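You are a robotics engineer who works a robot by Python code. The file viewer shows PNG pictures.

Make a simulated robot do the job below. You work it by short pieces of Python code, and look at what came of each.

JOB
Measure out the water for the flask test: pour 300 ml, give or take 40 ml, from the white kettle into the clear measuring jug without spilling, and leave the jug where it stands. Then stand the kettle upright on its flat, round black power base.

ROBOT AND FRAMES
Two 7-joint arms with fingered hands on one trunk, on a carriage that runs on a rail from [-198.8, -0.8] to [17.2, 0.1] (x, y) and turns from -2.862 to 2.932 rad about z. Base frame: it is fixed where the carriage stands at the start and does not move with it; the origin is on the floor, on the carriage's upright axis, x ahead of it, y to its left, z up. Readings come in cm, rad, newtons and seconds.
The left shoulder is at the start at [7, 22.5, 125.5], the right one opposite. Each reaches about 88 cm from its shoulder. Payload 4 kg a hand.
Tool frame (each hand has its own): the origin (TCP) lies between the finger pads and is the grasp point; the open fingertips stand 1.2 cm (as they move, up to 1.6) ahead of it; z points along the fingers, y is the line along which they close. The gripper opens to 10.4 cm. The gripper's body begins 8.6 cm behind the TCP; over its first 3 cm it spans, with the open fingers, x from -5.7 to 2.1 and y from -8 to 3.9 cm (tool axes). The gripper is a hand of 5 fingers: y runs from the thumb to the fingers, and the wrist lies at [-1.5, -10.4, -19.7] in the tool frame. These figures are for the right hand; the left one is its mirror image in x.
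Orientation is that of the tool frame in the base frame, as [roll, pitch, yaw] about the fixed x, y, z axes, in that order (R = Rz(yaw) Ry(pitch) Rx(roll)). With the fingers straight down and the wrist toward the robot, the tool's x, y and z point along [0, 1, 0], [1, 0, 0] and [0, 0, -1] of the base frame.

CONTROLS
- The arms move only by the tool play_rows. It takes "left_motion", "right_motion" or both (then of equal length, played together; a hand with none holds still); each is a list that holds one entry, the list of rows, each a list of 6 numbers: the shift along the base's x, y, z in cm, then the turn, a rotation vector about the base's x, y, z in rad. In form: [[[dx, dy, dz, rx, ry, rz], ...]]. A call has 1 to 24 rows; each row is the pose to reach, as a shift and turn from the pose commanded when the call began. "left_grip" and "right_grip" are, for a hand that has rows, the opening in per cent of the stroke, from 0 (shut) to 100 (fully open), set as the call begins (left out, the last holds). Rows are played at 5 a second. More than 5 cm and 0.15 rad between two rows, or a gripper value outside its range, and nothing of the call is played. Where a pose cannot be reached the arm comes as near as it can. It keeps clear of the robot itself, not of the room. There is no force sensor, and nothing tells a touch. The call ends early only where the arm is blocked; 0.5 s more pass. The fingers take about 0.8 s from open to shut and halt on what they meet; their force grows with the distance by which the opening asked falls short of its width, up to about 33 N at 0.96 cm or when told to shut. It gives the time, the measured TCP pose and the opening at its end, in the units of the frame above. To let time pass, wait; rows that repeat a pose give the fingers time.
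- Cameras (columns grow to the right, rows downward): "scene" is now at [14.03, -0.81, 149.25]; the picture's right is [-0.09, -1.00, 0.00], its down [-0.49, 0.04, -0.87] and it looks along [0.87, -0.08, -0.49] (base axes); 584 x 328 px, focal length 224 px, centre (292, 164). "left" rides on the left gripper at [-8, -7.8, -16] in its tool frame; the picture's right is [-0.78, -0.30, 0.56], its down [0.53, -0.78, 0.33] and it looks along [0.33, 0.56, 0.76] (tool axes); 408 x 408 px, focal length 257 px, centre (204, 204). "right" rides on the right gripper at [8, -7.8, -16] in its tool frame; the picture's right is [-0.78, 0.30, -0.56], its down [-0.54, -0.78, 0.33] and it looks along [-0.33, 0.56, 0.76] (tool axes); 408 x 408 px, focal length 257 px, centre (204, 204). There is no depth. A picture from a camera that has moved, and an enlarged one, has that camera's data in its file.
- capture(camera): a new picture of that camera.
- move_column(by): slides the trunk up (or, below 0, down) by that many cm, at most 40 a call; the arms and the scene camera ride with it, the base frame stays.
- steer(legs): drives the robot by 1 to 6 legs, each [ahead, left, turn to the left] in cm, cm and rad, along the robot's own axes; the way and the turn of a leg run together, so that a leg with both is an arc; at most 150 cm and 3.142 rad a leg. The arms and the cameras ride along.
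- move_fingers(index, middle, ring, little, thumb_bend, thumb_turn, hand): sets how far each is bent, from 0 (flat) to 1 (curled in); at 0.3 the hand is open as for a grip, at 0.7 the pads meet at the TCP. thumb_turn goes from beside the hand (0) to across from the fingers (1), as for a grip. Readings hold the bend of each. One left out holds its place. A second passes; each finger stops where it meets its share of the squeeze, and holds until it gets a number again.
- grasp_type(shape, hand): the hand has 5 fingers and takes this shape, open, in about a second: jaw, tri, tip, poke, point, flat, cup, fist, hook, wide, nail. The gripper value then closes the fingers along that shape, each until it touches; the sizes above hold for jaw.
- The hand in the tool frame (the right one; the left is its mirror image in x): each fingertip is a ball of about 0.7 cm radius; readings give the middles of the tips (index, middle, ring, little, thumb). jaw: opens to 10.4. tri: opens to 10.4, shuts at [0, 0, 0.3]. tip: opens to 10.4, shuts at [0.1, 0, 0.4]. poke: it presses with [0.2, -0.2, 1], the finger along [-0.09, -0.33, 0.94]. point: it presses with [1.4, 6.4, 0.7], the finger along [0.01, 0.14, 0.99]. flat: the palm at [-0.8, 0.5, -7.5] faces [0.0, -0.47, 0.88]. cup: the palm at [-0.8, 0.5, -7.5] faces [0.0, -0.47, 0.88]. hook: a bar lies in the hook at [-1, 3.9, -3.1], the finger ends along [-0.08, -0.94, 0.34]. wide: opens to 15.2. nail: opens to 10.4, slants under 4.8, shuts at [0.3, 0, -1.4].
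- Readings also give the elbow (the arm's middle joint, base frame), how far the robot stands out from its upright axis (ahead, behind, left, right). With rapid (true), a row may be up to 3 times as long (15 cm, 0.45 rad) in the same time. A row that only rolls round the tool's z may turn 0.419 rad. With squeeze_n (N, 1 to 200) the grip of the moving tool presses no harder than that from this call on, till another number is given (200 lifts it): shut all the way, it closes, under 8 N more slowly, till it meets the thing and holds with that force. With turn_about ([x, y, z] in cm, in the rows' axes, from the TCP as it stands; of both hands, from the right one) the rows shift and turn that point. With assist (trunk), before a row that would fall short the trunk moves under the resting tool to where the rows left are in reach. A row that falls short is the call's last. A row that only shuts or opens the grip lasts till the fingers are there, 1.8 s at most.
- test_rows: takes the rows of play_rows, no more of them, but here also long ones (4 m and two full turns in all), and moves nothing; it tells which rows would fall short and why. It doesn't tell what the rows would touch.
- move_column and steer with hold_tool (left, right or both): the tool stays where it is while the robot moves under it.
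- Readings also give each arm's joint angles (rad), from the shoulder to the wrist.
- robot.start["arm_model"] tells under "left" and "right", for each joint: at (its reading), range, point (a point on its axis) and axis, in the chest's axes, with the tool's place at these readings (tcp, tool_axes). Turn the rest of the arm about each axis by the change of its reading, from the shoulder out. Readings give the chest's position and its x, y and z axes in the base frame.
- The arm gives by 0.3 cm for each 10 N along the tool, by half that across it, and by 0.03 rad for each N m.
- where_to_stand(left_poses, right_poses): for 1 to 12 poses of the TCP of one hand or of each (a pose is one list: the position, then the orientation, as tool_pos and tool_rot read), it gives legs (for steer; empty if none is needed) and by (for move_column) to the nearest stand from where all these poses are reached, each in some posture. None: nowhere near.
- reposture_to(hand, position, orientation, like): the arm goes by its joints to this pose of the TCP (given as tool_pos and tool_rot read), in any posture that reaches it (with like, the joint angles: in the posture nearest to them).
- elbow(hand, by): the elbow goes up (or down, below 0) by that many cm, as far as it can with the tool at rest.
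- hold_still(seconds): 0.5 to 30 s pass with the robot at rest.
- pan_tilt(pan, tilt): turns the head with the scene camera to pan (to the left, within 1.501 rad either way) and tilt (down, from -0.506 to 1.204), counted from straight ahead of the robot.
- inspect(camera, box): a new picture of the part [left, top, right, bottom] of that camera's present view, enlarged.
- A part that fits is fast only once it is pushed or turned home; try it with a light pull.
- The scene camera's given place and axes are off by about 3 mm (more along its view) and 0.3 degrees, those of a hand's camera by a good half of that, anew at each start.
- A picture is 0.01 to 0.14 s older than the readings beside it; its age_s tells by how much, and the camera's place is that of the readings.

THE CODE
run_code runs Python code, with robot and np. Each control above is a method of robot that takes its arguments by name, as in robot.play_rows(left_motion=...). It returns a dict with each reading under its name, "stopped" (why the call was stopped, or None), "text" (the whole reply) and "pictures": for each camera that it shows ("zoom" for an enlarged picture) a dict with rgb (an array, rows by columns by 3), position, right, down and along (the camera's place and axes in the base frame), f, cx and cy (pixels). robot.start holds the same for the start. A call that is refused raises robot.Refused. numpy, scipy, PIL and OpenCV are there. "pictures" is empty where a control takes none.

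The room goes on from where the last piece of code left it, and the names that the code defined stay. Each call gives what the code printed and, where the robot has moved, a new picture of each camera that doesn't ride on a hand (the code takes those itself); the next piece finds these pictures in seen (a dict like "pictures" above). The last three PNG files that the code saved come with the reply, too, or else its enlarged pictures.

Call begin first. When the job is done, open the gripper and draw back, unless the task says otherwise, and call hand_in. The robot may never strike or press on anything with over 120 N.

Request:
begin()

```text
The code runs in /workdir/runs/start0.
time: 0.0
left_tool_pos: [54.8, 29.89, 126.57]
left_tool_rot: [3.141, -0.001, 1.572]
left_gripper_width: 10.36
left_shape: jaw
left_bend: [0.3, 0.3, 0.3, 0.3, 0.3, 0.97]
left_fingertips: [[-0.59, 5.84, 0.29], [1.1, 5.83, 0.4], [2.73, 6.08, -0.03], [4.36, 5.73, -1.91], [-0.01, -5.93, 0.14]]
left_joint angles: [1.326, 0.81, -0.513, 1.82, 1.056, -1.977, 0.585]
left_elbow: [31.0, 46.28, 121.29]
right_tool_pos: [59.93, -16.74, 136.06]
right_tool_rot: [3.141, 0.0, 1.57]
right_gripper_width: 10.36
right_shape: jaw
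right_bend: [0.3, 0.3, 0.3, 0.3, 0.3, 0.97]
right_fingertips: [[0.71, 5.8, 0.39], [-1.05, 5.85, 0.33], [-2.81, 5.9, 0.02], [-4.32, 5.58, -1.82], [-0.08, -5.82, 0.19]]
right_joint angles: [1.925, 0.567, -1.154, 1.44, -1.854, 1.785, -2.353]
right_elbow: [34.32, -39.09, 136.77]
trunk travel left (down, up): [-75.0, 19.0]
robot x, y, heading: [-0.14, 0.18, 0.001]
stands out: [67.5, 220.9, 54.5, 47.2]
chest position: [-0.06, -0.01, 125.47]
chest axes: [[1.0, 0.0, 0.0], [0.0, 1.0, 0.0], [0.0, 0.0, 1.0]]
head pan, tilt: [-0.089, 0.513]
at 0 s; pictures: scene
```

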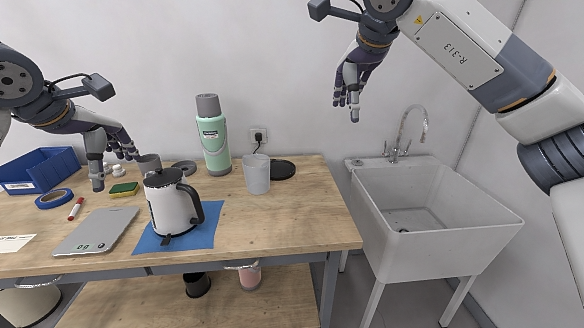

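```python
import json
print(robot.start.keys())
print(robot.start['text'])
print(json.dumps(robot.start['arm_model'],default=str))
p=robot.start['pictures']['scene']
print({k:v for k,v in p.items() if k!='rgb'})
r=robot.inspect(camera='scene',box=[110,130,250,270])
r=robot.inspect(camera='scene',box=[220,110,320,210])
r=robot.inspect(camera='scene',box=[0,80,380,300])
```

```text
dict_keys(['stopped', 'text', 'time', 'left_tool_pos', 'left_tool_rot', 'left_gripper_width', 'left_shape', 'left_bend', 'left_fingertips', 'left_joint angles', 'left_elbow', 'right_tool_pos', 'right_tool_rot', 'right_gripper_width', 'right_shape', 'right_bend', 'right_fingertips', 'right_joint angles', 'right_elbow', 'trunk travel left (down, up)', 'robot x, y, heading', 'stands out', 'chest position', 'chest axes', 'head pan, tilt', 'pictures', 'arm_model'])
time: 0.0
left_tool_pos: [54.8, 29.89, 126.57]
left_tool_rot: [3.141, -0.001, 1.572]
left_gripper_width: 10.36
left_shape: jaw
left_bend: [0.3, 0.3, 0.3, 0.3, 0.3, 0.97]
left_fingertips: [[-0.59, 5.84, 0.29], [1.1, 5.83, 0.4], [2.73, 6.08, -0.03], [4.36, 5.73, -1.91], [-0.01, -5.93, 0.14]]
left_joint angles: [1.326, 0.81, -0.513, 1.82, 1.056, -1.977, 0.585]
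left_elbow: [31.0, 46.28, 121.29]
right_tool_pos: [59.93, -16.74, 136.06]
right_tool_rot: [3.141, 0.0, 1.57]
right_gripper_width: 10.36
right_shape: jaw
right_bend: [0.3, 0.3, 0.3, 0.3, 0.3, 0.97]
right_fingertips: [[0.71, 5.8, 0.39], [-1.05, 5.85, 0.33], [-2.81, 5.9, 0.02], [-4.32, 5.58, -1.82], [-0.08, -5.82, 0.19]]
right_joint angles: [1.925, 0.567, -1.154, 1.44, -1.854, 1.785, -2.353]
right_elbow: [34.32, -39.09, 136.77]
trunk travel left (down, up): [-75.0, 19.0]
robot x, y, heading: [-0.14, 0.18, 0.001]
stands out: [67.5, 220.9, 54.5, 47.2]
chest position: [-0.06, -0.01, 125.47]
chest axes: [[1.0, 0.0, 0.0], [0.0, 1.0, 0.0], [0.0, 0.0, 1.0]]
head pan, tilt: [-0.089, 0.513]
{"left": {"at": [1.32628, 0.80896, -0.51348, 1.81951, 1.05505, -1.97746, 0.58451], "range": [[-1.15192, 2.96706], [-0.40143, 2.56563], [-2.56563, 2.56563], [0.03491, 2.51327], [-2.86234, 2.86234], [-2.00713, 2.00713], [-3.00197, 3.00197]], "point": [[7.0, 15.5, 0.0], [7.0, 22.5, 0.0], [13.83, 29.88, -1.7], [30.88, 46.42, -4.16], [36.28, 42.47, 3.84], [44.41, 31.44, 20.75], [47.72, 31.44, 16.36]], "axis": [[0.0, -1.0, 0.0], [0.242, 0.0, 0.9703], [-0.6697, -0.7236, 0.167], [0.4926, -0.6012, -0.6292], [-0.3737, 0.5068, -0.7769], [-0.4408, -0.834, -0.332], [-0.6018, 0.0001, 0.7986]], "slides": [false, false, false, false, false, false, false], "tcp": [54.85, 29.94, 1.02], "tool_axes": [[0.0001, 1.0, 0.0], [1.0, -0.0001, 0.0], [0.0, 0.0, -1.0]]}, "right": {"at": [1.92457, 0.56776, -1.15279, 1.44007, -1.85354, 1.78565, -2.35201], "range": [[-1.15192, 2.96706], [-0.40143, 2.56563], [-2.56563, 2.56563], [0.03491, 2.51327], [-2.86234, 2.86234], [-2.00713, 2.00713], [-3.00197, 3.00197]], "point": [[7.0, -15.5, 0.0], [7.0, -22.5, 0.0], [15.06, -27.99, 2.98], [34.53, -39.25, 11.03], [40.32, -33.41, 17.45], [49.48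, -18.31, 30.17], [52.79, -18.31, 25.78]], "axis": [[0.0, -1.0, 0.0], [0.3465, 0.0, -0.9381], [0.7909, -0.5378, 0.2921], [-0.5214, -0.3422, 0.7817], [0.4209, 0.6938, 0.5844], [-0.5673, 0.704, -0.4272], [0.6019, 0.0004, -0.7986]], "slides": [false, false, false, false, false, false, false], "tcp": [59.92, -16.8, 10.45], "tool_axes": [[-0.0003, 1.0, 0.0003], [1.0, 0.0003, 0.0001], [0.0001, 0.0003, -1.0]]}}
{'position': array([ 14.03,  -0.81, 149.25]), 'right': array([-0.0897, -0.996 ,  0.    ]), 'down': array([-0.4895,  0.0441, -0.8709]), 'along': array([ 0.8674, -0.0781, -0.4915]), 'f': 223.6, 'cx': 292.0, 'cy': 164.0, 'age_s': 0.076}
at 0 s; pictures: 002_zoom.png, 003_zoom.png, 004_zoom.png
```

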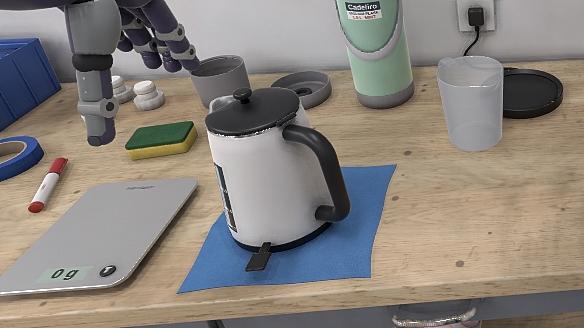

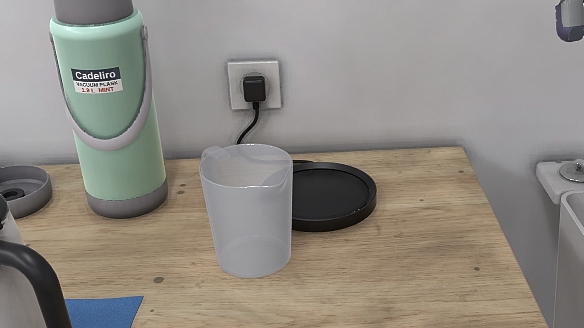

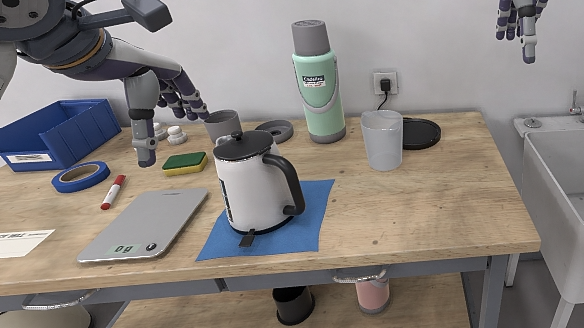

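```python
from PIL import Image
def sv(pic,name,scale=1):
    im=Image.fromarray(pic['rgb'].astype('uint8'))
    if scale!=1: im=im.resize((int(im.width*scale),int(im.height*scale)),Image.LANCZOS)
    im.save(name)
def info(p): return {k:(np.round(v,4).tolist() if k!='rgb' else v.shape) for k,v in p.items()}
z1=robot.inspect(camera='scene',box=[228,145,288,200])['pictures']['zoom']; print(info(z1)); sv(z1,'a.png',2)
z2=robot.inspect(camera='scene',box=[125,155,225,255])['pictures']['zoom']; print(info(z2)); sv(z2,'b.png',2)
l=robot.capture(camera='left')['pictures']['left']; r_=robot.capture(camera='right')['pictures']['right']
print(info(l),info(r_))
Image.fromarray(np.hstack([l['rgb'],r_['rgb']])).resize((1632,816),Image.LANCZOS).save('c.png')
```

```text
{'position': [14.03, -0.81, 149.25], 'right': [-0.0897, -0.996, 0.0], 'down': [-0.4895, 0.0441, -0.8709], 'along': [0.8674, -0.0781, -0.4915], 'f': 1333.6, 'cx': 494.8, 'cy': 113.3, 'age_s': 0.076, 'rgb': (328, 584, 3)}
{'position': [14.03, -0.81, 149.25], 'right': [-0.0897, -0.996, 0.0], 'down': [-0.4895, 0.0441, -0.8709], 'along': [0.8674, -0.0781, -0.4915], 'f': 733.5, 'cx': 675.8, 'cy': 29.5, 'age_s': 0.076, 'rgb': (328, 584, 3)}
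{'position': [46.97, 21.96, 142.48], 'right': [-0.2963, -0.7762, -0.5565], 'down': [-0.7766, 0.535, -0.3327], 'along': [0.556, 0.3336, -0.7614], 'f': 257.1, 'cx': 204.0, 'cy': 204.0, 'age_s': 0.08, 'rgb': (408, 408, 3)} {'position': [52.15, -8.95, 151.98], 'right': [0.2972, -0.7771, 0.5549], 'down': [-0.776, -0.5351, -0.3337], 'along': [0.5562, -0.3314, -0.7621], 'f': 257.1, 'cx': 204.0, 'cy': 204.0, 'age_s': 0.074, 'rgb': (408, 408, 3)}
at 0 s; pictures: a.png, b.png, c.png
```

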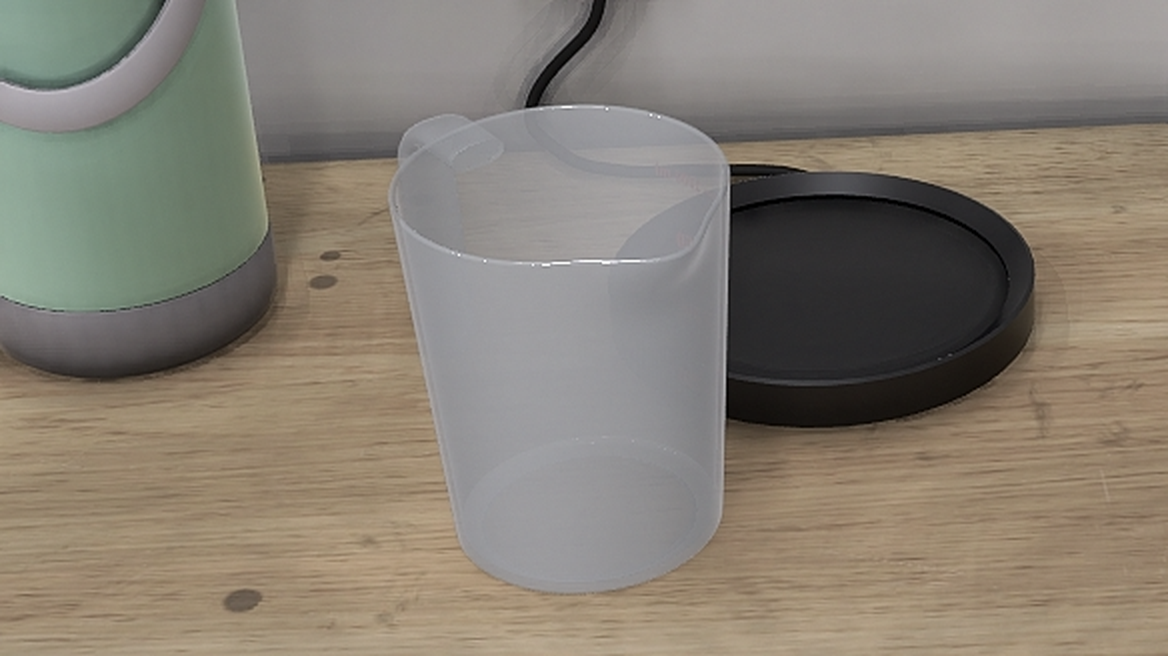

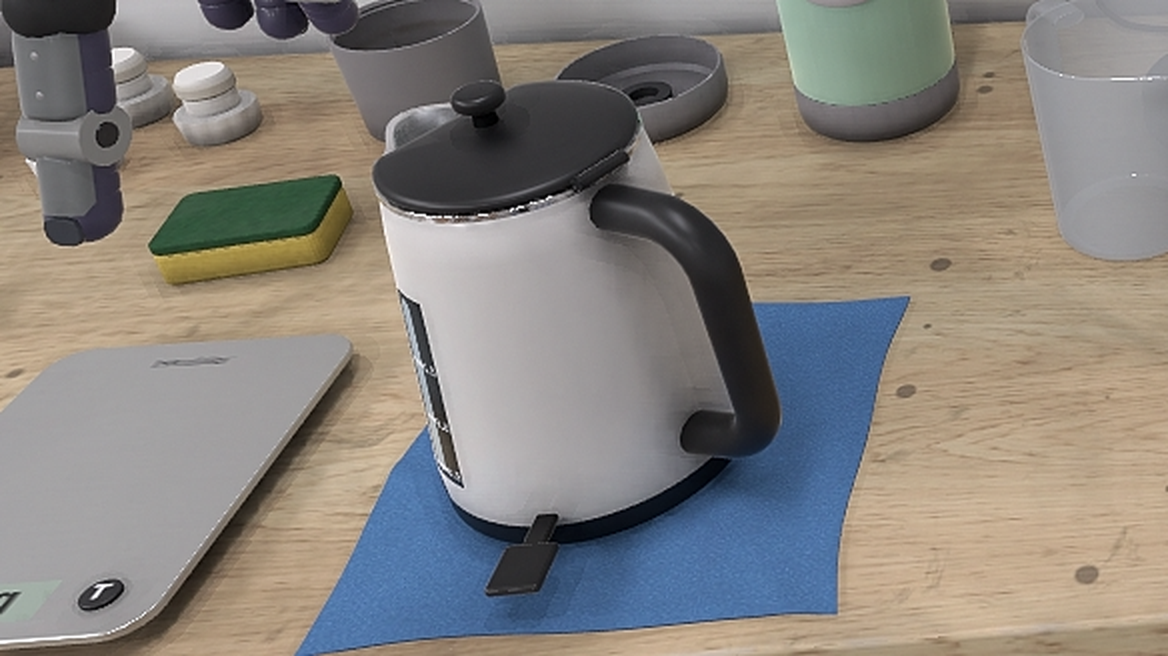

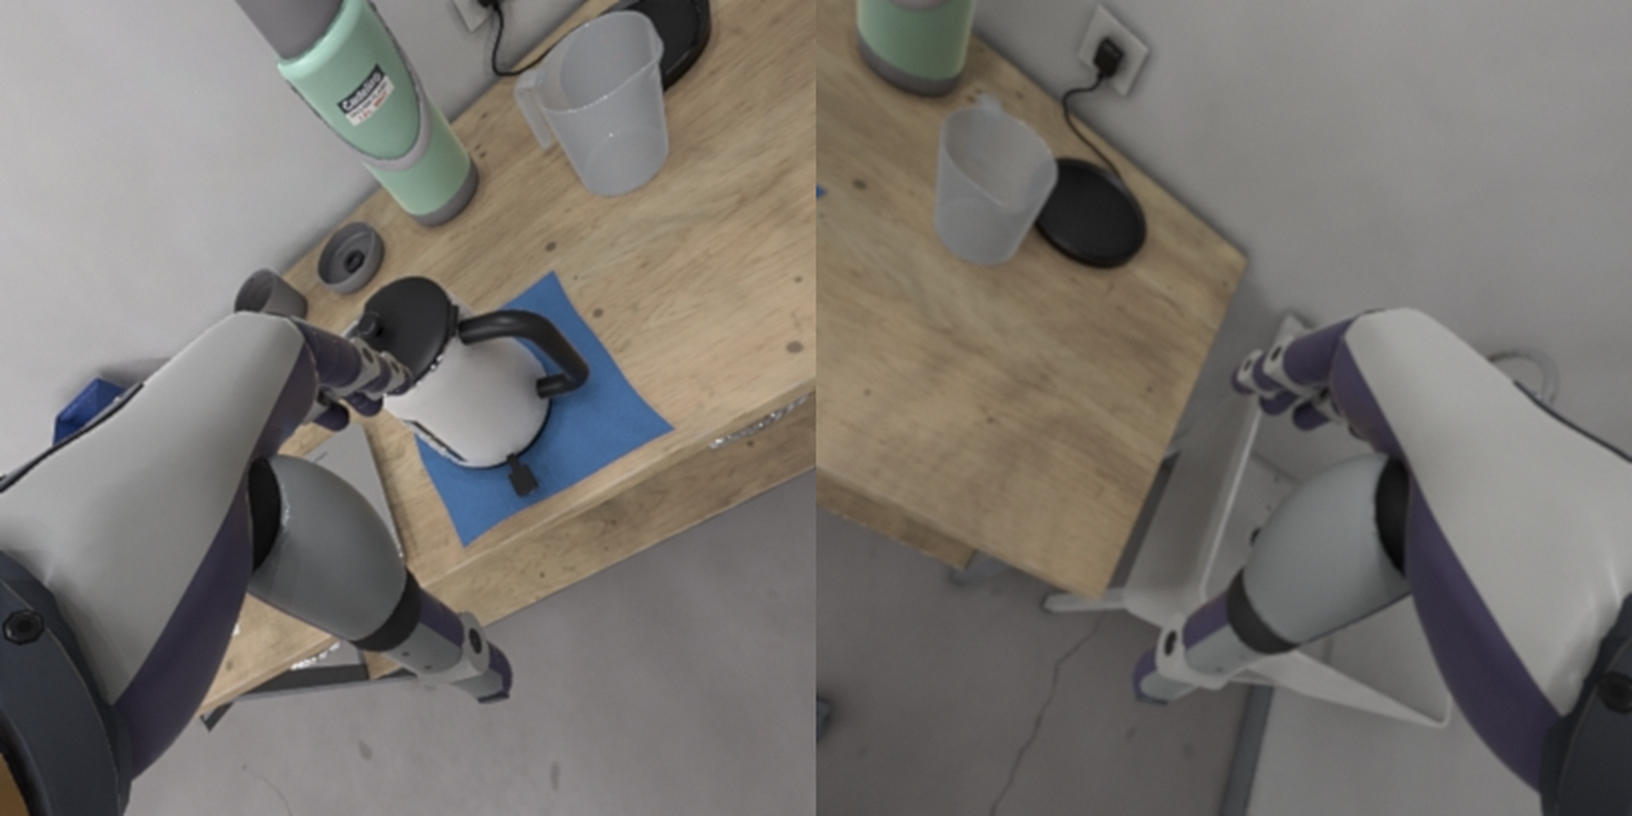

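```python
from scipy.spatial.transform import Rotation as Rot
def ray(p,u,v):
    d=np.array(p['along'])+np.array(p['right'])*(u-p['cx'])/p['f']+np.array(p['down'])*(v-p['cy'])/p['f']
    return np.array(p['position'],float),d/np.linalg.norm(d)
def tri(*obs):
    A=np.zeros((3,3));b=np.zeros(3);R=[]
    for p,u,v in obs:
        o,d=ray(p,u,v);M=np.eye(3)-np.outer(d,d);A+=M;b+=M@o;R.append((o,M))
    x=np.linalg.solve(A,b)
    return np.round(x,2),[round(float(np.linalg.norm(M@(x-o))),2) for o,M in R]
def onz(p,u,v,z):
    o,d=ray(p,u,v);return np.round(o+d*(z-o[2])/d[2],2)
def proj(p,X):
    X=np.atleast_2d(X)-np.array(p['position']);z=X@np.array(p['along'])
    return np.stack([p['cx']+p['f']*(X@np.array(p['right']))/z,p['cy']+p['f']*(X@np.array(p['down']))/z],1)
print('cloth FR',tri((z2,455,148.5),(l,276.5,135.5)))
print('cloth NR',tri((z2,418,306.5),(l,336.5,214.5)))
print('knot',tri((z2,470.5,132),(l,275.5,123),(r_,22,92)))
print('knot2',tri((z2,453,195.5),(l,299,156.5)))
print('knob',tri((z2,239,48),(l,185,161)))
print('switch',tri((z2,261,284),(l,261.5,241)))
print('handle top attach',tri((z2,300,103),(l,231,165)))
print('handle bot attach',tri((z2,345,216),(l,271,193)))
print('handle bot corner',tri((z2,378,212),(l,288,187)))
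print('handle top corner',tri((z2,345,113),(l,267,163)))
```

```text
cloth FR (array([89.11, 20.25, 90.98]), [0.03, 0.03])
cloth NR (array([65.11, 19.8 , 90.59]), [0.03, 0.03])
knot (array([93.89, 18.89, 89.85]), [0.34, 0.34, 0.3])
knot2 (array([80.55, 19.03, 90.87]), [0.06, 0.06])
knob (array([ 78.  ,  35.35, 113.2 ]), [0.17, 0.17])
switch (array([66.89, 34.5 , 93.2 ]), [0.04, 0.04])
handle top attach (array([ 74.96,  29.67, 108.66]), [0.29, 0.29])
handle bot attach (array([73.89, 28.  , 95.08]), [0.38, 0.38])
handle bot corner (array([72.39, 24.26, 96.48]), [0.1, 0.1])
handle top corner (array([ 70.26,  24.11, 110.2 ]), [0.1, 0.1])
at 0 s; pictures: none, as the robot has not moved
```

```python
zl=robot.inspect(camera='left',box=[165,125,305,265])['pictures']['zoom']; sv(zl,'a.png',2)
zl2=robot.inspect(camera='left',box=[245,0,360,115])['pictures']['zoom']; sv(zl2,'b.png',2)
zr=robot.inspect(camera='right',box=[50,35,170,155])['pictures']['zoom']; sv(zr,'c.png',2)
```

```text
at 0 s; pictures: a.png, b.png, c.png
```

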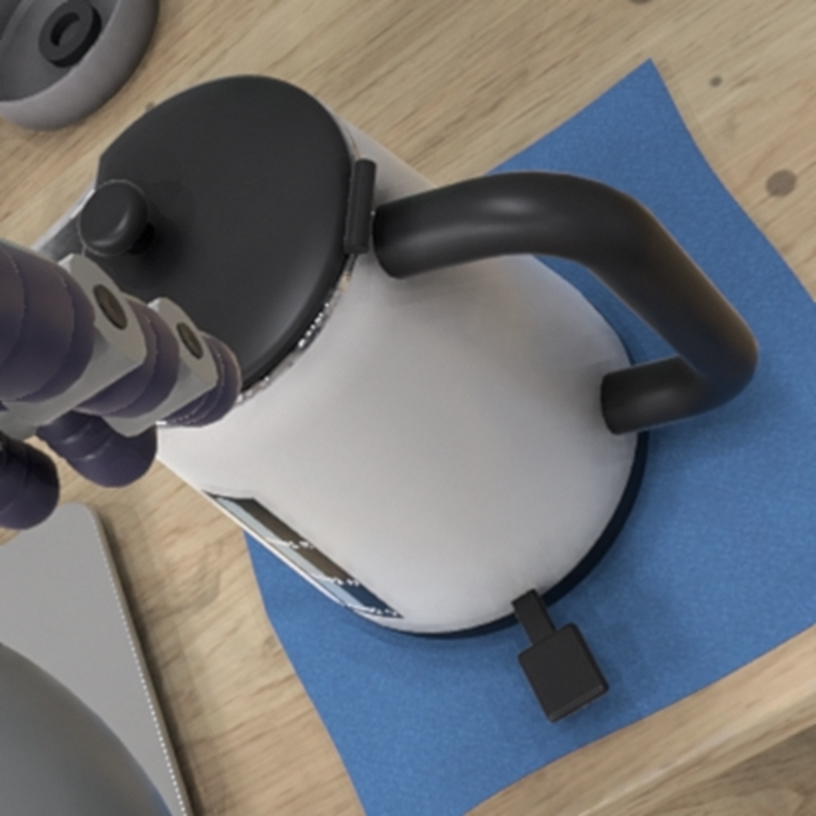

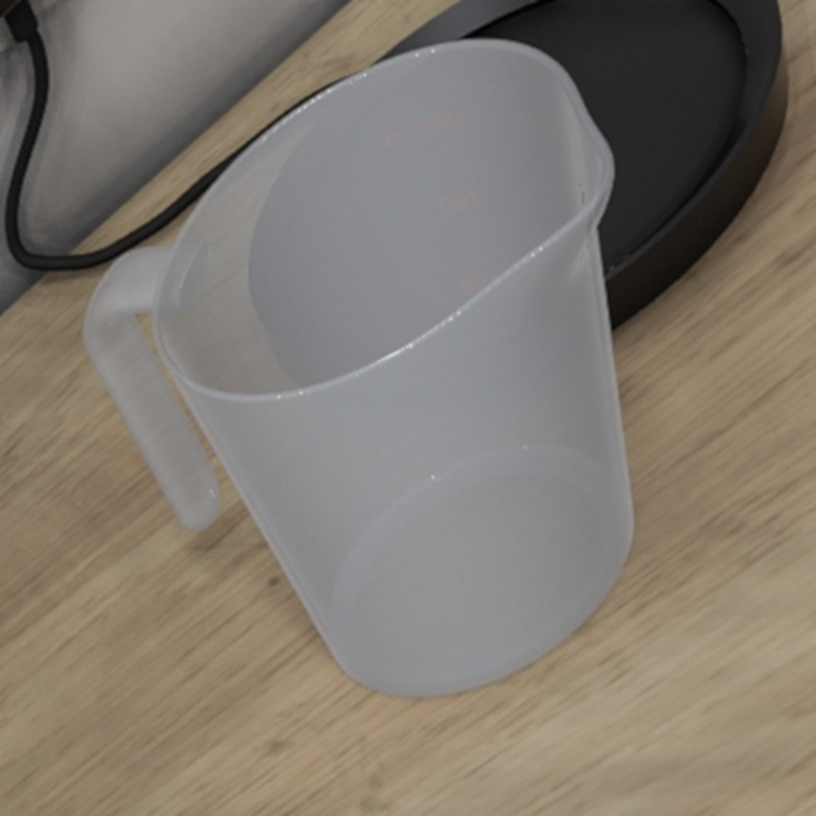

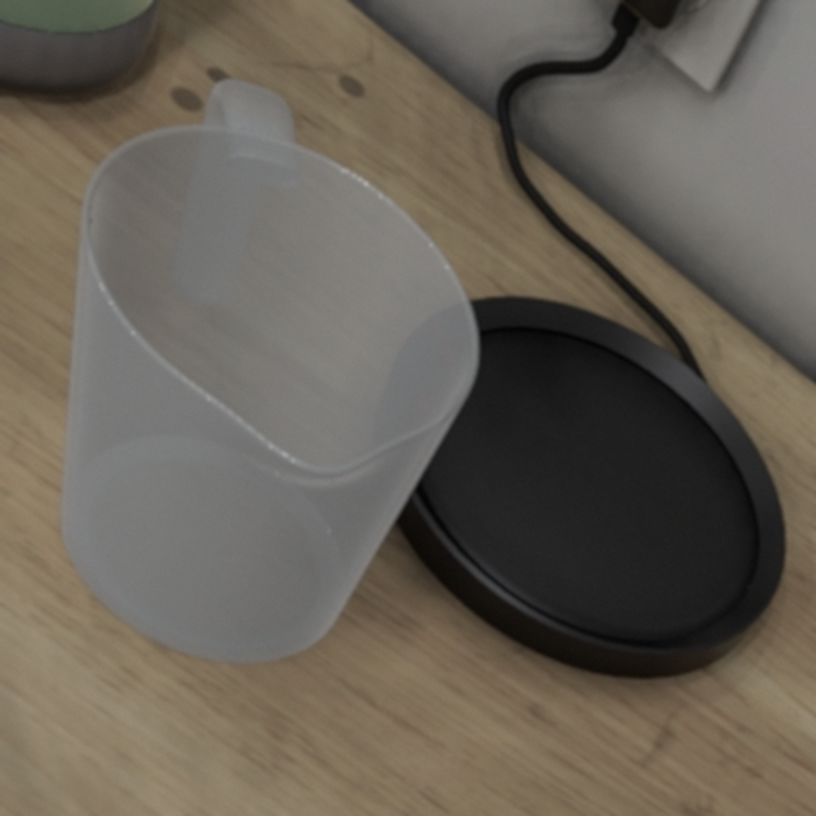

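```python
from scipy.optimize import least_squares
import cv2
AM=robot.start['arm_model']
def fk(hand,q,full=False):
    m=AM[hand];R=np.eye(3);t=np.zeros(3);pts=[];axs=[]
    for i in range(7):
        a=np.array(m['axis'][i]);a=a/np.linalg.norm(a);p=np.array(m['point'][i])
        pts.append(R@p+t);axs.append(R@a)
        Ri=Rot.from_rotvec(a*(q[i]-m['at'][i])).as_matrix()
        t=R@(p-Ri@p)+t;R=R@Ri
    P=R@np.array(m['tcp'])+t;RR=R@np.array(m['tool_axes']).T
    return (P,RR,np.array(pts),np.array(axs)) if full else (P,RR)
def ik(hand,P,R,q0,w=0.0,margin=0.02):
    rg=np.array(AM[hand]['range']);lo=rg[:,0]+margin;hi=rg[:,1]-margin
    q0=np.clip(q0,lo+1e-4,hi-1e-4)
    def f(q):
        p,r=fk(hand,q)
        return np.r_[p-P,30*Rot.from_matrix(r@R.T).as_rotvec(),(0.05+w)*(q-q0)]
    s=least_squares(f,q0,bounds=(lo,hi),max_nfev=60)
    return s.x,np.linalg.norm(s.fun[:3]),np.linalg.norm(s.fun[3:6])/30
def fitcirc(obs,x0,fix=None):
    # obs: list of (pic, pts); horizontal circle cx,cy,z,r
    def f(x):
        if fix is not None: x=np.r_[x[0],x[1],fix,x[3]]
        e=[]
        for p,pts in obs:
            for u,v in pts:
                o,d=ray(p,u,v);X=o+d*(x[2]-o[2])/d[2]
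                e.append(np.hypot(X[0]-x[0],X[1]-x[1])-x[3])
        return e
    s=least_squares(f,x0)
    if fix is not None: s.x[2]=fix
    return np.round(s.x,2),np.round(np.abs(s.fun).max(),2)
H=lambda L,s=2:[(a/s,b/s) for a,b in L]
print('jug rim',fitcirc([(z1,H([(391,195),(420,150),(480,118),(580,104),(660,116),(715,145),(420,237),(480,258),(540,264)])),
 (zl2,H([(155,320),(170,255),(230,165),(320,92),(420,52),(490,39),(545,58),(180,378),(250,398),(330,380)])),
 (zr,H([(85,210),(110,155),(180,127),(270,138),(350,172),(430,242),(470,310),(478,360),(100,285),(150,345)]))],[95,5,104,5.5]))
print('jug bot',fitcirc([(z1,H([(462,548),(500,578),(580,593),(660,578),(715,535)])),
 (zl2,H([(360,683),(420,697),(500,679),(580,628),(628,560)])),
 (zr,H([(66,545),(100,598),(170,645),(250,661),(310,648)]))],[95,5,90,5]))
print('base top outer',fitcirc([(z1,H([(735,184),(830,172),(930,186),(1005,222),(1034,275),(1000,332),(920,370),(820,386),(735,383)])),
 (zr,H([(480,299),(560,305),(650,348),(730,418),(778,500),(775,580),(720,635),(650,653),(560,632),(480,575),(420,500)]))],[107,-4,92,8]))
print('base top inner',fitcirc([(z1,H([(735,210),(830,195),(920,208),(985,240),(1010,280),(985,330),(910,365),(820,380),(735,377)])),
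 (zr,H([(485,330),(560,332),(640,372),(710,436),(752,510),(752,575),(710,625),(650,641),(560,620),(480,562),(425,490)]))],[107,-4,92,8]))
print('base bottom',fitcirc([(z1,H([(735,421),(820,426),(920,410),(1000,368),(1030,325)])),
 (zr,H([(405,530),(460,595),(550,655),(640,677),(720,658)]))],[107,-4,90,8]))
print('kettle lid',fitcirc([(z2,H([(374,175),(400,203),(460,213),(540,198),(615,155),(640,115),(610,87),(560,80)])),
 (zl,H([(100,160),(150,105),(240,75),(310,98),(350,160),(335,280),(290,345),(245,385)]))],[78,35,111,6]))
print('kettle bot',fitcirc([(z2,H([(455,512),(490,537),(570,542),(650,520),(725,470)])),
 (zl,H([(390,635),(450,637),(510,625),(580,585),(630,520),(649,450)]))],[78,35,90.7,8]))
```

```text
jug rim (array([ 98.4 ,   6.51, 104.09,   5.95]), np.float64(0.58))
jug bot (array([98.17,  6.52, 89.82,  5.06]), np.float64(0.49))
base top outer (array([113.43,  -2.8 ,  91.  ,   9.06]), np.float64(0.36))
base top inner (array([113.11,  -2.84,  90.66,   7.92]), np.float64(0.44))
base bottom (array([113.4 ,  -2.74,  89.21,   9.15]), np.float64(0.39))
kettle lid (array([ 78.02,  34.73, 110.42,   5.87]), np.float64(0.19))
kettle bot (array([78.43, 34.78, 91.03,  8.03]), np.float64(0.19))
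at 0 s; pictures: none, as the robot has not moved
```

```python
S=dict(robot.start)
def upd(r):
    for k,v in r.items():
        if k not in('pictures',): S[k]=v
    if r.get('stopped'): print('STOPPED:',r['stopped'])
    return r
def pose(h): return np.array(S[h+'_tool_pos'],float),Rot.from_euler('xyz',S[h+'_tool_rot']).as_matrix()
def rpy(R): return Rot.from_matrix(R).as_euler('xyz').tolist()
def chest(): return np.array(S['chest position'],float),np.array(S['chest axes'],float).T
def ikb(h,P,R,q0=None,ch=None,**k):
    c,C=ch if ch is not None else chest()
    if q0 is None:q0=np.array(S[h+'_joint angles'])
    return ik(h,C.T@(np.array(P)-c),C.T@R,q0,**k)
def mkrows(h,P,R,step=3.0,ang=0.1):
    p,r=pose(h);d=np.array(P,float)-p;w=Rot.from_matrix((r if R is None else R)@r.T).as_rotvec()
    n=max(1,int(np.ceil(max(np.linalg.norm(d)/step,np.linalg.norm(w)/ang))))
    return [list(np.r_[d,w]*(i+1)/n) for i in range(n)]
def play(h,rows,**k):
    rows=[[float(x) for x in r] for r in rows]
    return upd(robot.play_rows(**{h+'_motion':[rows]},**k))
def move(h,P,R=None,step=3.0,ang=0.1,**k):
    if R is None:R=pose(h)[1]
    for it in range(10):
        rows=mkrows(h,P,R,step,ang)
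        r=play(h,rows[:24],**k)
        if r.get('stopped') or len(rows)<=24:break
    p,rr=pose(h)
    print(h,'at',p,'err',np.round(p-P,2),np.round(Rot.from_matrix(rr@R.T).as_rotvec(),3))
    return r
def test(h,P,R,step=10,ang=0.3):
    rows=mkrows(h,P,R,step,ang)
    return robot.test_rows(**{h+'_motion':[[[float(x) for x in r] for r in rows]]})['text']
CAM={'left':(np.array([-8,-7.8,-16.]),np.array([[-0.7762,-0.2963,0.5565],[0.535,-0.7766,0.3327],[0.3336,0.556,0.7614]])),
     'right':(np.array([8,-7.8,-16.]),np.array([[-0.7771,0.2972,-0.5549],[-0.5351,-0.776,0.3337],[-0.3314,0.5562,0.7621]]))}
def lookpose(h,C,T,uv,roll):
    # camera at C, target T at pixel uv, roll about the sight line
    d=np.array(T,float)-C;d/=np.linalg.norm(d)
    t,A=CAM[h];dt=A[2]+A[0]*(uv[0]-204)/257+A[1]*(uv[1]-204)/257;dt/=np.linalg.norm(dt)
    rt=A[0]-dt*(A[0]@dt);rt/=np.linalg.norm(rt)
    rw=np.cross(d,[0,0,1]);rw/=np.linalg.norm(rw);rw=Rot.from_rotvec(d*roll).apply(rw)
    R=np.c_[rw,np.cross(d,rw),d]@np.c_[rt,np.cross(dt,rt),dt].T
    return np.array(C)-R@t,R
for roll in np.arange(-1.5,2.1,0.5):
    P,R=lookpose('left',np.array([48,52,118.]),[76,31,101],(285,130),roll)
    q,e,ea=ikb('left',P,R)
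    print(roll,np.round(P,1),np.round(R[:,2],2),np.round(q,2),round(e,2),round(ea,3))
```

```text
-1.5 [ 53.2  37.6 105.9] [ 0.33 -0.94 -0.06] [ 0.24  0.44  0.6   1.74  1.27 -1.62  1.28] 0.0 0.0
-1.0 [ 54.2  41.4 102.9] [ 0.18 -0.93 -0.33] [ 0.3   0.51  0.58  1.54  1.26 -1.6   0.68] 0.0 0.0
-0.5 [ 56.6  45.5 101.7] [ 0.12 -0.79 -0.61] [ 0.4   0.62  0.49  1.34  1.29 -1.52  0.12] 0.0 0.0
0.0 [ 59.9  49.  102.8] [ 0.16 -0.56 -0.81] [ 0.49  0.97 -0.    1.17  1.71 -1.18 -0.38] 0.0 0.0
0.5 [ 63.2  51.  105.8] [ 0.31 -0.29 -0.91] [ 0.67  0.87  0.06  1.08  1.52 -1.3  -0.85] 0.0 0.0
1.0 [ 65.8  51.  110. ] [ 0.51 -0.06 -0.86] [ 0.8   1.   -0.24  1.12  1.72 -1.15 -1.26] 0.0 0.0
1.5 [ 66.9  49.1 114.3] [ 0.73  0.09 -0.68] [ 0.83  1.06 -0.32  1.25  1.76 -1.08 -1.63] 0.0 0.0
2.0 [ 66.4  45.6 117.8] [ 0.9   0.11 -0.42] [ 0.81  1.16 -0.41  1.45  1.83 -0.95 -2.  ] 0.0 0.0
at 0 s; pictures: none, as the robot has not moved
```

```python
P,R=lookpose('left',np.array([47,54,120.]),[76,31,101],(285,130),1.0)
print(test('left',P,R))
move('left',P,R)
l2=robot.capture(camera='left')['pictures']['left'];sv(l2,'a.png',2)
c=proj(l2,[76,31,101])[0]
zl3=robot.inspect(camera='left',box=[int(c[0]-85),int(c[1]-85),int(c[0]+85),int(c[1]+85)])['pictures']['zoom']; sv(zl3,'b.png',2)
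```

```text
every row is in reach
left fingertips at the last pose, as now bent (base frame): [[67.6, 48.0, 113.3], [68.9, 49.1, 113.8], [69.9, 50.1, 114.7], [69.8, 51.5, 116.8], [61.4, 57.0, 109.2]]
left at [ 64.8   52.61 111.72] err [ 0.22 -0.04  0.08] [-0.001  0.001 -0.002]
at 3 s; pictures: scene, a.png, b.png
```

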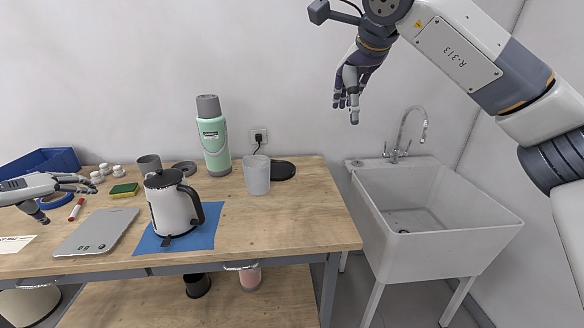

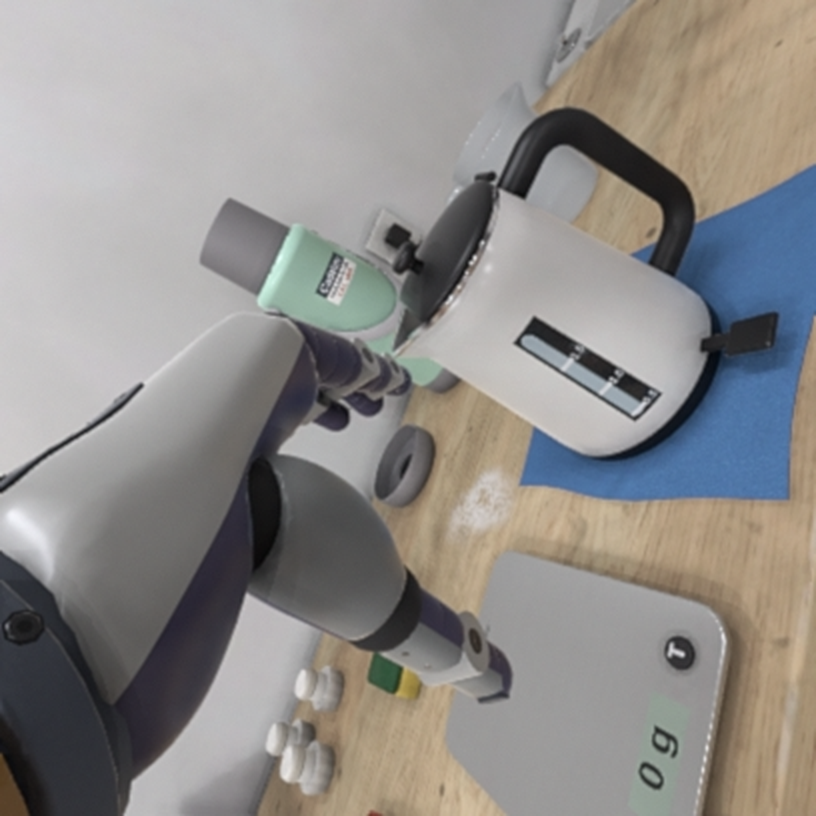

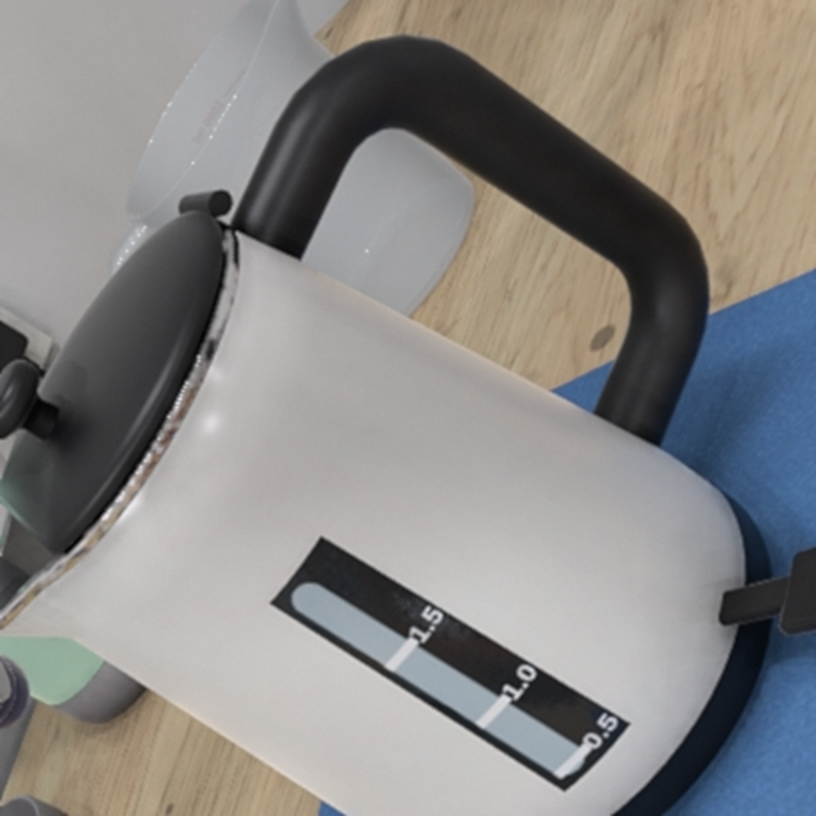

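```python
zl4=robot.inspect(camera='left',box=[170,110,270,210])['pictures']['zoom']; sv(zl4,'c.png',2)
print('kettle lid',fitcirc([(z2,H([(374,175),(400,203),(460,213),(540,198),(615,155),(640,115),(610,87),(560,80)])),
 (zl,H([(100,160),(150,105),(240,75),(310,98),(350,160),(335,280),(290,345),(245,385)])),
 (zl3,H([(222,228),(222,280),(185,375),(125,475),(70,548)]))],[78,35,111,6]))
print('kettle bot',fitcirc([(z2,H([(455,512),(490,537),(570,542),(650,520),(725,470)])),
 (zl,H([(390,635),(450,637),(510,625),(580,585),(630,520),(649,450)])),
 (zl3,H([(765,640),(735,715),(700,770),(660,812),(768,550)]))],[78,35,90.7,8]))
print('knob',tri((z2,239,47),(zl,113/2,213/2),(l2,400/2,257/2)))
print('switch tip corners',tri((z2,486/2,588/2),(zl,553/2,714/2),(l2,775/2,346/2)),tri((z2,538/2,587/2),(zl,607/2,684/2),(l2,778/2,314/2)))
def onplane(p,u,v,c,n):
    o,d=ray(p,u,v);return o+d*((c-o)@n)/(d@n)
cl=H([(266,242),(303,160),(335,110),(375,85),(410,85),(445,98),(535,162),(628,222),(660,255),(670,292),(660,352),(628,427)])
def overlay(p,curves,name,s=2):
    im=cv2.resize(p['rgb'].astype('uint8'),None,fx=s,fy=s,interpolation=cv2.INTER_CUBIC)
    for X,col in curves:
        for u,v in proj(p,X):
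            if abs(u)<5000 and abs(v)<5000: cv2.circle(im,(int(round(u*s)),int(round(v*s))),2,col,-1)
    if name: Image.fromarray(im).save(name)
    return im
KC=np.array([78.2,34.75,0])
ims=[]
cur=[]
for ph,col in((236,(255,0,0)),(240,(0,255,0)),(244,(0,255,255))):
    a=np.radians(ph);e=np.array([np.cos(a),np.sin(a),0]);n=np.cross([0,0,1],e)
    X=np.array([onplane(zl3,u,v,KC,n) for u,v in cl]);cur.append((X,col))
    print(ph,np.round(np.c_[(X-KC)@e,X[:,2]],2).tolist())
overlay(zl,cur,'a.png');overlay(z2,cur,'b.png')
```

```text
kettle lid (array([ 78.63,  35.07, 109.87,   6.  ]), np.float64(0.45))
kettle bot (array([78.54, 34.88, 90.84,  8.03]), np.float64(0.21))
knob (array([ 79.05,  35.96, 112.49]), [0.18, 0.23, 0.07])
switch tip corners (array([66.02, 35.82, 92.56]), [0.34, 0.29, 0.34]) (array([66.11, 33.56, 92.43]), [0.22, 0.2, 0.19])
236 [[5.89, 107.98], [8.14, 108.31], [9.61, 108.27], [10.68, 107.65], [11.21, 106.79], [11.49, 105.71], [11.65, 102.31], [11.95, 98.69], [11.8, 97.13], [11.2, 96.08], [9.75, 95.09], [7.51, 94.38]]
240 [[5.95, 107.85], [8.27, 108.12], [9.78, 108.05], [10.9, 107.4], [11.45, 106.5], [11.74, 105.39], [11.91, 101.91], [12.22, 98.19], [12.07, 96.61], [11.44, 95.56], [9.93, 94.61], [7.62, 94.0]]
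244 [[6.05, 107.7], [8.44, 107.93], [10.01, 107.81], [11.18, 107.13], [11.75, 106.19], [12.06, 105.05], [12.24, 101.49], [12.56, 97.66], [12.41, 96.05], [11.75, 95.01], [10.16, 94.12], [7.76, 93.62]]
at 3 s; pictures: c.png, a.png, b.png
```

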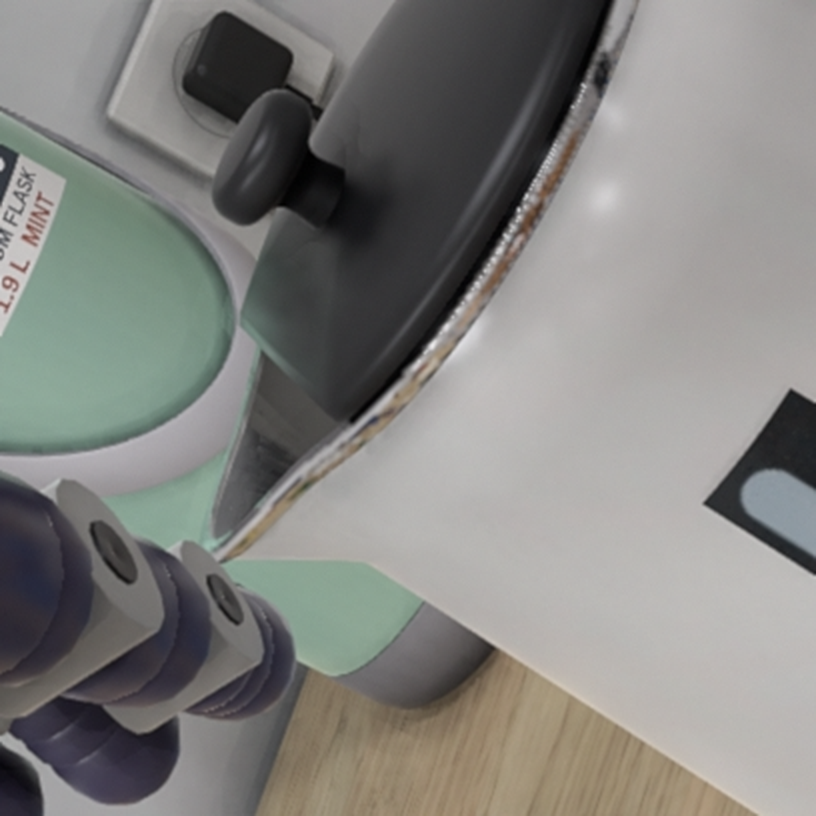

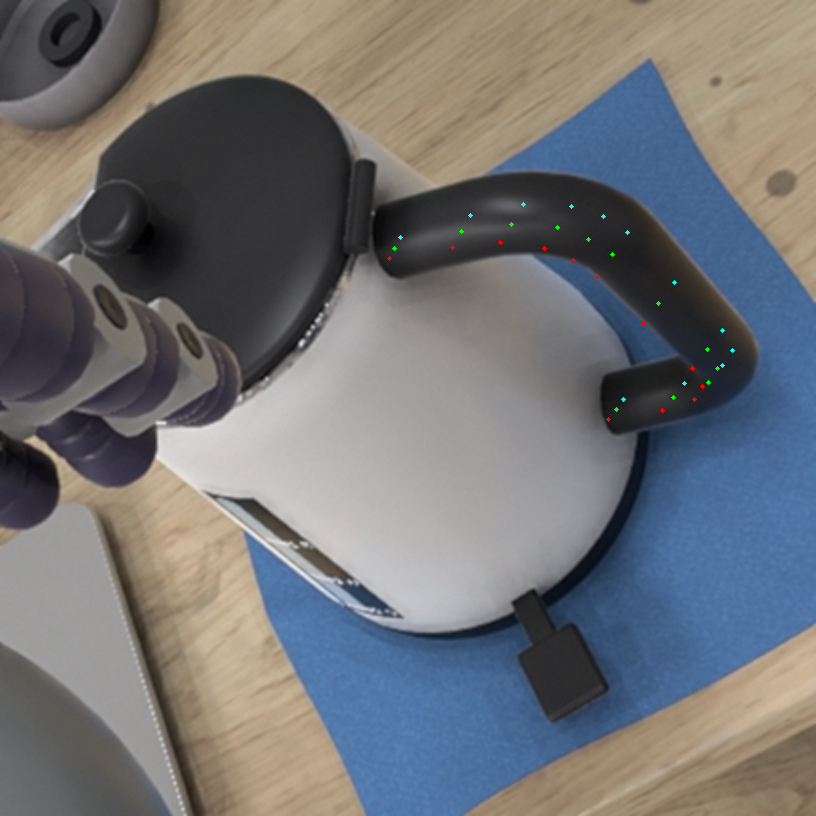

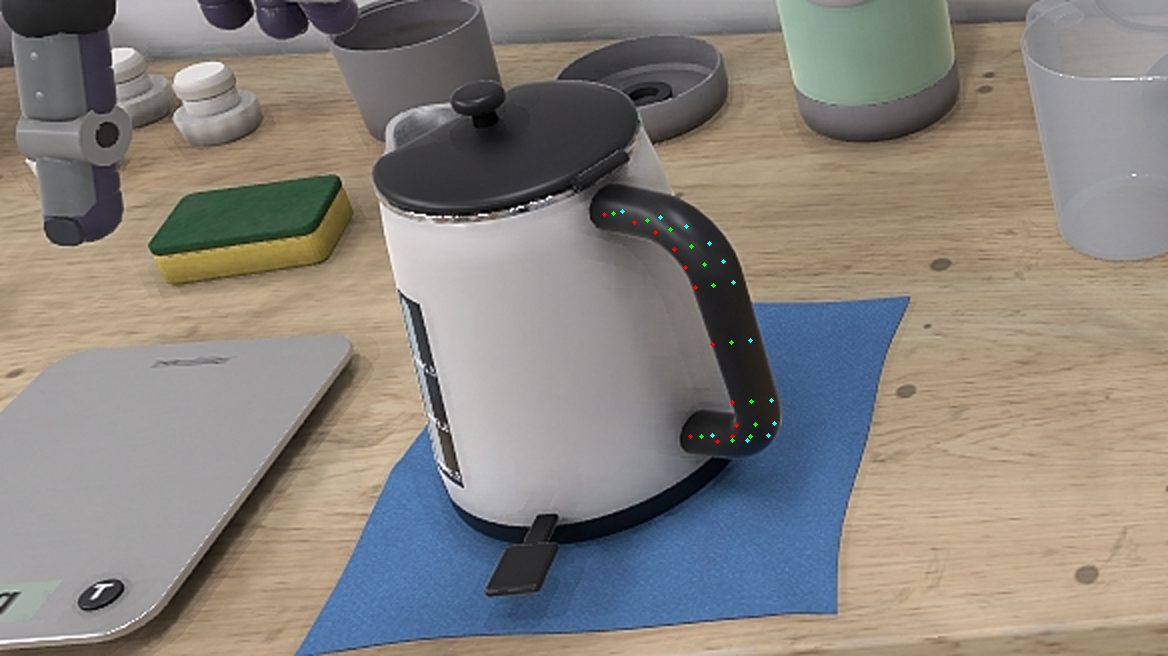

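```python
def Rshake(yaw_deg,tilt_deg=0):
    a=np.radians(yaw_deg);z=np.array([np.cos(a),np.sin(a),0]);x=np.array([0,0,1.]);y=np.cross(z,x)
    R=np.c_[x,y,z]
    return Rot.from_rotvec(-y*np.radians(tilt_deg)).as_matrix()@R
print('lip',[(lambda X:(np.round(X,2),round((X-np.array([78.55,34.9,0]))@np.array([np.cos(np.radians(60.5)),np.sin(np.radians(60.5)),0]),2)))(onplane(zl4,u/2,v/2,np.array([78.55,34.9,0]),np.array([-np.sin(np.radians(60.5)),np.cos(np.radians(60.5)),0]))) for u,v in[(210,555),(365,562),(760,815)]])
rng=np.random.default_rng(0)
def iks(h,P,R,n=15,ch=None):
    rg=np.array(AM[h]['range']);out=[]
    for i in range(n):
        q,e,ea=ikb(h,P,R,rg[:,0]+(rg[:,1]-rg[:,0])*rng.random(7),ch=ch)
        if e<0.2 and ea<0.01: out.append(q)
    return out
for yaw in(60,80,100):
    R=Rshake(yaw)
    print(yaw)
    for q in iks('right',[70,22,103],R,8,ch=(np.array([12,0,125.5]),np.eye(3))): print(np.round(q,2),np.round(fk('right',q,True)[2][3],0))
print(test('right',[55,0,122],Rshake(70)))
```

```text
lip [(array([ 82.39,  41.69, 109.47]), np.float64(7.81)), (array([ 81.8 ,  40.64, 106.77]), np.float64(6.59)), (array([82.22, 41.39, 96.54]), np.float64(7.45))]
60
[ 1.13 -0.   -1.81  1.47  2.61  1.19  0.28] [ 38. -21. -15.]
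80
[ 0.51 -0.01 -0.9   1.46  2.84  0.28 -0.9 ] [ 25. -20. -29.]
[ 0.35 -0.17 -0.66  1.46 -2.84  0.28 -1.77] [ 20. -16. -31.]
[ 0.3  -0.25 -0.55  1.46  0.51 -0.32  1.03] [ 18. -13. -31.]
100
[ 0.4  -0.37 -0.24  1.28  1.14 -0.79  0.27] [ 21. -10. -28.]
[ 0.4  -0.38 -0.22  1.28  1.13 -0.81  0.26] [ 21.  -9. -28.]
[ 1.19  0.17 -1.76  1.28  1.55  0.35  1.31] [ 38. -26. -13.]
[ 0.76  0.1  -1.06  1.28 -1.17  0.17 -2.85] [ 31. -24. -24.]
[ 0.4  -0.38 -0.22  1.28 -2.01  0.81 -2.88] [ 21.  -9. -28.]
every row is in reach
right fingertips at the last pose, as now bent (base frame): [[60.5, -1.8, 122.5], [60.7, -1.7, 120.8], [60.5, -2.1, 119.1], [59.7, -3.8, 117.6], [49.5, 2.1, 121.9]]
at 3 s; pictures: scene
```

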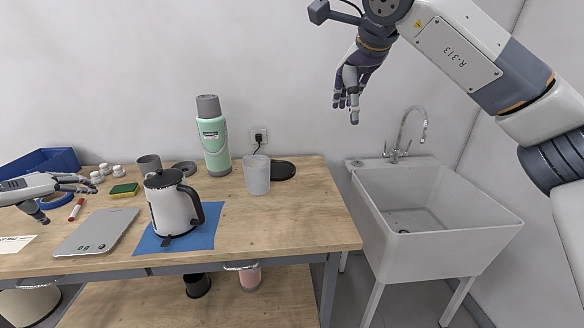

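```python
R=Rshake(40)
sol=iks('right',[58,-8,122],R,30)
for q in sol: print(np.round(q,2),np.round(fk('right',q,True)[2][3],0))
```

```text
[ 1.16  0.75 -1.33  2.28 -0.23 -1.43  2.98] [ 31. -44. -10.]
[ 0.58  0.43 -0.69  2.28 -0.34 -1.25  2.39] [ 26. -36. -25.]
[ 0.81  0.62 -0.95  2.28  2.84  1.34 -0.47] [ 29. -41. -19.]
[ 0.35  0.04 -0.38  2.28 -0.33 -1.09  1.9 ] [ 20. -23. -31.]
[ 0.81  0.62 -0.95  2.28  2.84  1.34 -0.47] [ 29. -41. -19.]
[ 0.81  0.62 -0.95  2.28  2.84  1.34 -0.47] [ 29. -41. -19.]
[ 0.28 -0.15 -0.28  2.28  2.84  1.02 -1.48] [ 18. -17. -32.]
[ 0.4   0.15 -0.45  2.28  2.8   1.13 -1.11] [ 22. -27. -30.]
[ 0.81  0.62 -0.95  2.28  2.84  1.34 -0.47] [ 29. -41. -19.]
[ 1.16  0.75 -1.33  2.28 -0.23 -1.43  2.98] [ 31. -44. -10.]
[ 1.13  0.74 -1.3   2.28 -0.24 -1.42  2.96] [ 31. -44. -11.]
[ 0.32 -0.04 -0.34  2.28 -0.32 -1.07  1.81] [ 19. -21. -32.]
[ 2.05  0.56 -2.3   2.28  0.01 -1.52 -2.54] [ 34. -39.  13.]
[ 0.28 -0.17 -0.27  2.28  2.84  1.02 -1.49] [ 18. -16. -32.]
[ 0.23 -0.38 -0.17  2.28 -0.24 -0.96  1.38] [ 16. -10. -30.]
at 3 s; pictures: none, as the robot has not moved
```

```python
try:
    r=upd(robot.reposture_to(hand='right',position=[58,-8,124],orientation=rpy(Rshake(40)),like=[0.58,0.43,-0.69,2.28,-0.34,-1.25,2.39]))
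    print(r['text'])
except robot.Refused as e: print(e)
```

```text
solution.py:74: UserWarning: Gimbal lock detected. Setting third angle to zero since it is not possible to uniquely determine all angles.
time: 7.3
left_tool_pos: [64.73, 52.65, 111.67]
left_tool_rot: [2.738, -0.336, 0.79]
left_gripper_width: 10.38
left_shape: jaw
left_bend: [0.3, 0.3, 0.3, 0.3, 0.3, 0.97]
left_fingertips: [[-0.59, 5.84, 0.29], [1.1, 5.83, 0.4], [2.73, 6.08, -0.03], [4.36, 5.73, -1.91], [-0.01, -5.93, 0.14]]
left_joint angles: [0.827, 0.974, -0.14, 1.066, 1.648, -1.281, -1.292]
left_elbow: [22.37, 50.37, 114.72]
right_tool_pos: [57.96, -7.95, 123.98]
right_tool_rot: [-2.705, -1.569, 0.26]
right_gripper_width: 10.4
right_shape: jaw
right_bend: [0.3, 0.3, 0.3, 0.3, 0.3, 0.97]
right_fingertips: [[0.71, 5.8, 0.39], [-1.05, 5.85, 0.33], [-2.81, 5.9, 0.02], [-4.32, 5.58, -1.82], [-0.08, -5.82, 0.19]]
right_joint angles: [2.279, 0.401, -2.48, 2.29, 0.129, -1.471, -2.323]
right_elbow: [32.41, -34.49, 145.53]
trunk travel left (down, up): [-75.5, 18.5]
robot x, y, heading: [-0.14, 0.18, 0.001]
stands out: [71.1, 220.9, 68.9, 42.2]
chest position: [0.04, -0.06, 125.93]
chest axes: [[1.0, 0.0, -0.0001], [0.0, 1.0, 0.0], [0.0001, 0.0, 1.0]]
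head pan, tilt: [-0.089, 0.513]
at 7 s; pictures: scene
```

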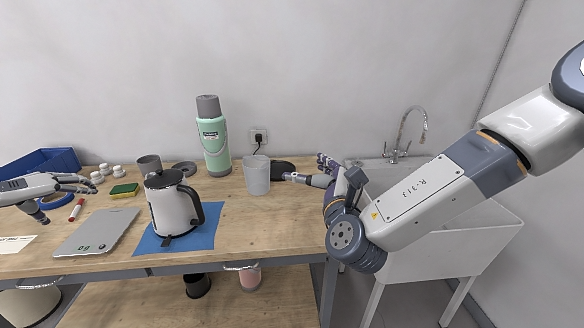

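```python
import warnings; warnings.filterwarnings('ignore')
R=Rshake(50)
q,e,ea=ikb('right',[60,-6,126],R,np.array([0.58,0.3,-0.69,2.1,-0.34,-1.1,2.1]));print(np.round(q,2),e,ea)
try:
    r=upd(robot.reposture_to(hand='right',position=[60,-6,126],orientation=rpy(R),like=q.tolist()))
    print(r['text'])
except robot.Refused as e: print(e)
```

```text
[ 0.64  0.34 -0.53  2.21 -0.04 -1.13  2.15] 3.671581194312429e-05 1.683758639986328e-06
time: 8.4
left_tool_pos: [64.71, 52.66, 111.68]
left_tool_rot: [2.738, -0.336, 0.79]
left_gripper_width: 10.38
left_shape: jaw
left_bend: [0.3, 0.3, 0.3, 0.3, 0.3, 0.97]
left_fingertips: [[-0.59, 5.84, 0.29], [1.1, 5.83, 0.4], [2.73, 6.08, -0.03], [4.36, 5.73, -1.91], [-0.01, -5.93, 0.14]]
left_joint angles: [0.827, 0.976, -0.14, 1.066, 1.646, -1.281, -1.292]
left_elbow: [22.37, 50.37, 114.72]
right_tool_pos: [60.03, -6.0, 126.0]
right_tool_rot: [-3.102, -1.57, 0.831]
right_gripper_width: 10.4
right_shape: jaw
right_bend: [0.3, 0.3, 0.3, 0.3, 0.3, 0.97]
right_fingertips: [[0.71, 5.8, 0.39], [-1.05, 5.85, 0.33], [-2.81, 5.9, 0.02], [-4.32, 5.58, -1.82], [-0.08, -5.82, 0.19]]
right_joint angles: [2.293, 0.499, -2.457, 2.208, -0.017, -1.199, -2.368]
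right_elbow: [30.99, -37.71, 144.93]
trunk travel left (down, up): [-75.5, 18.5]
robot x, y, heading: [-0.14, 0.18, 0.001]
stands out: [71.0, 220.9, 68.9, 45.3]
chest position: [0.02, -0.05, 125.89]
chest axes: [[1.0, 0.0, 0.0001], [0.0, 1.0, -0.0002], [-0.0001, 0.0002, 1.0]]
head pan, tilt: [-0.089, 0.513]
at 8 s; pictures: scene
```

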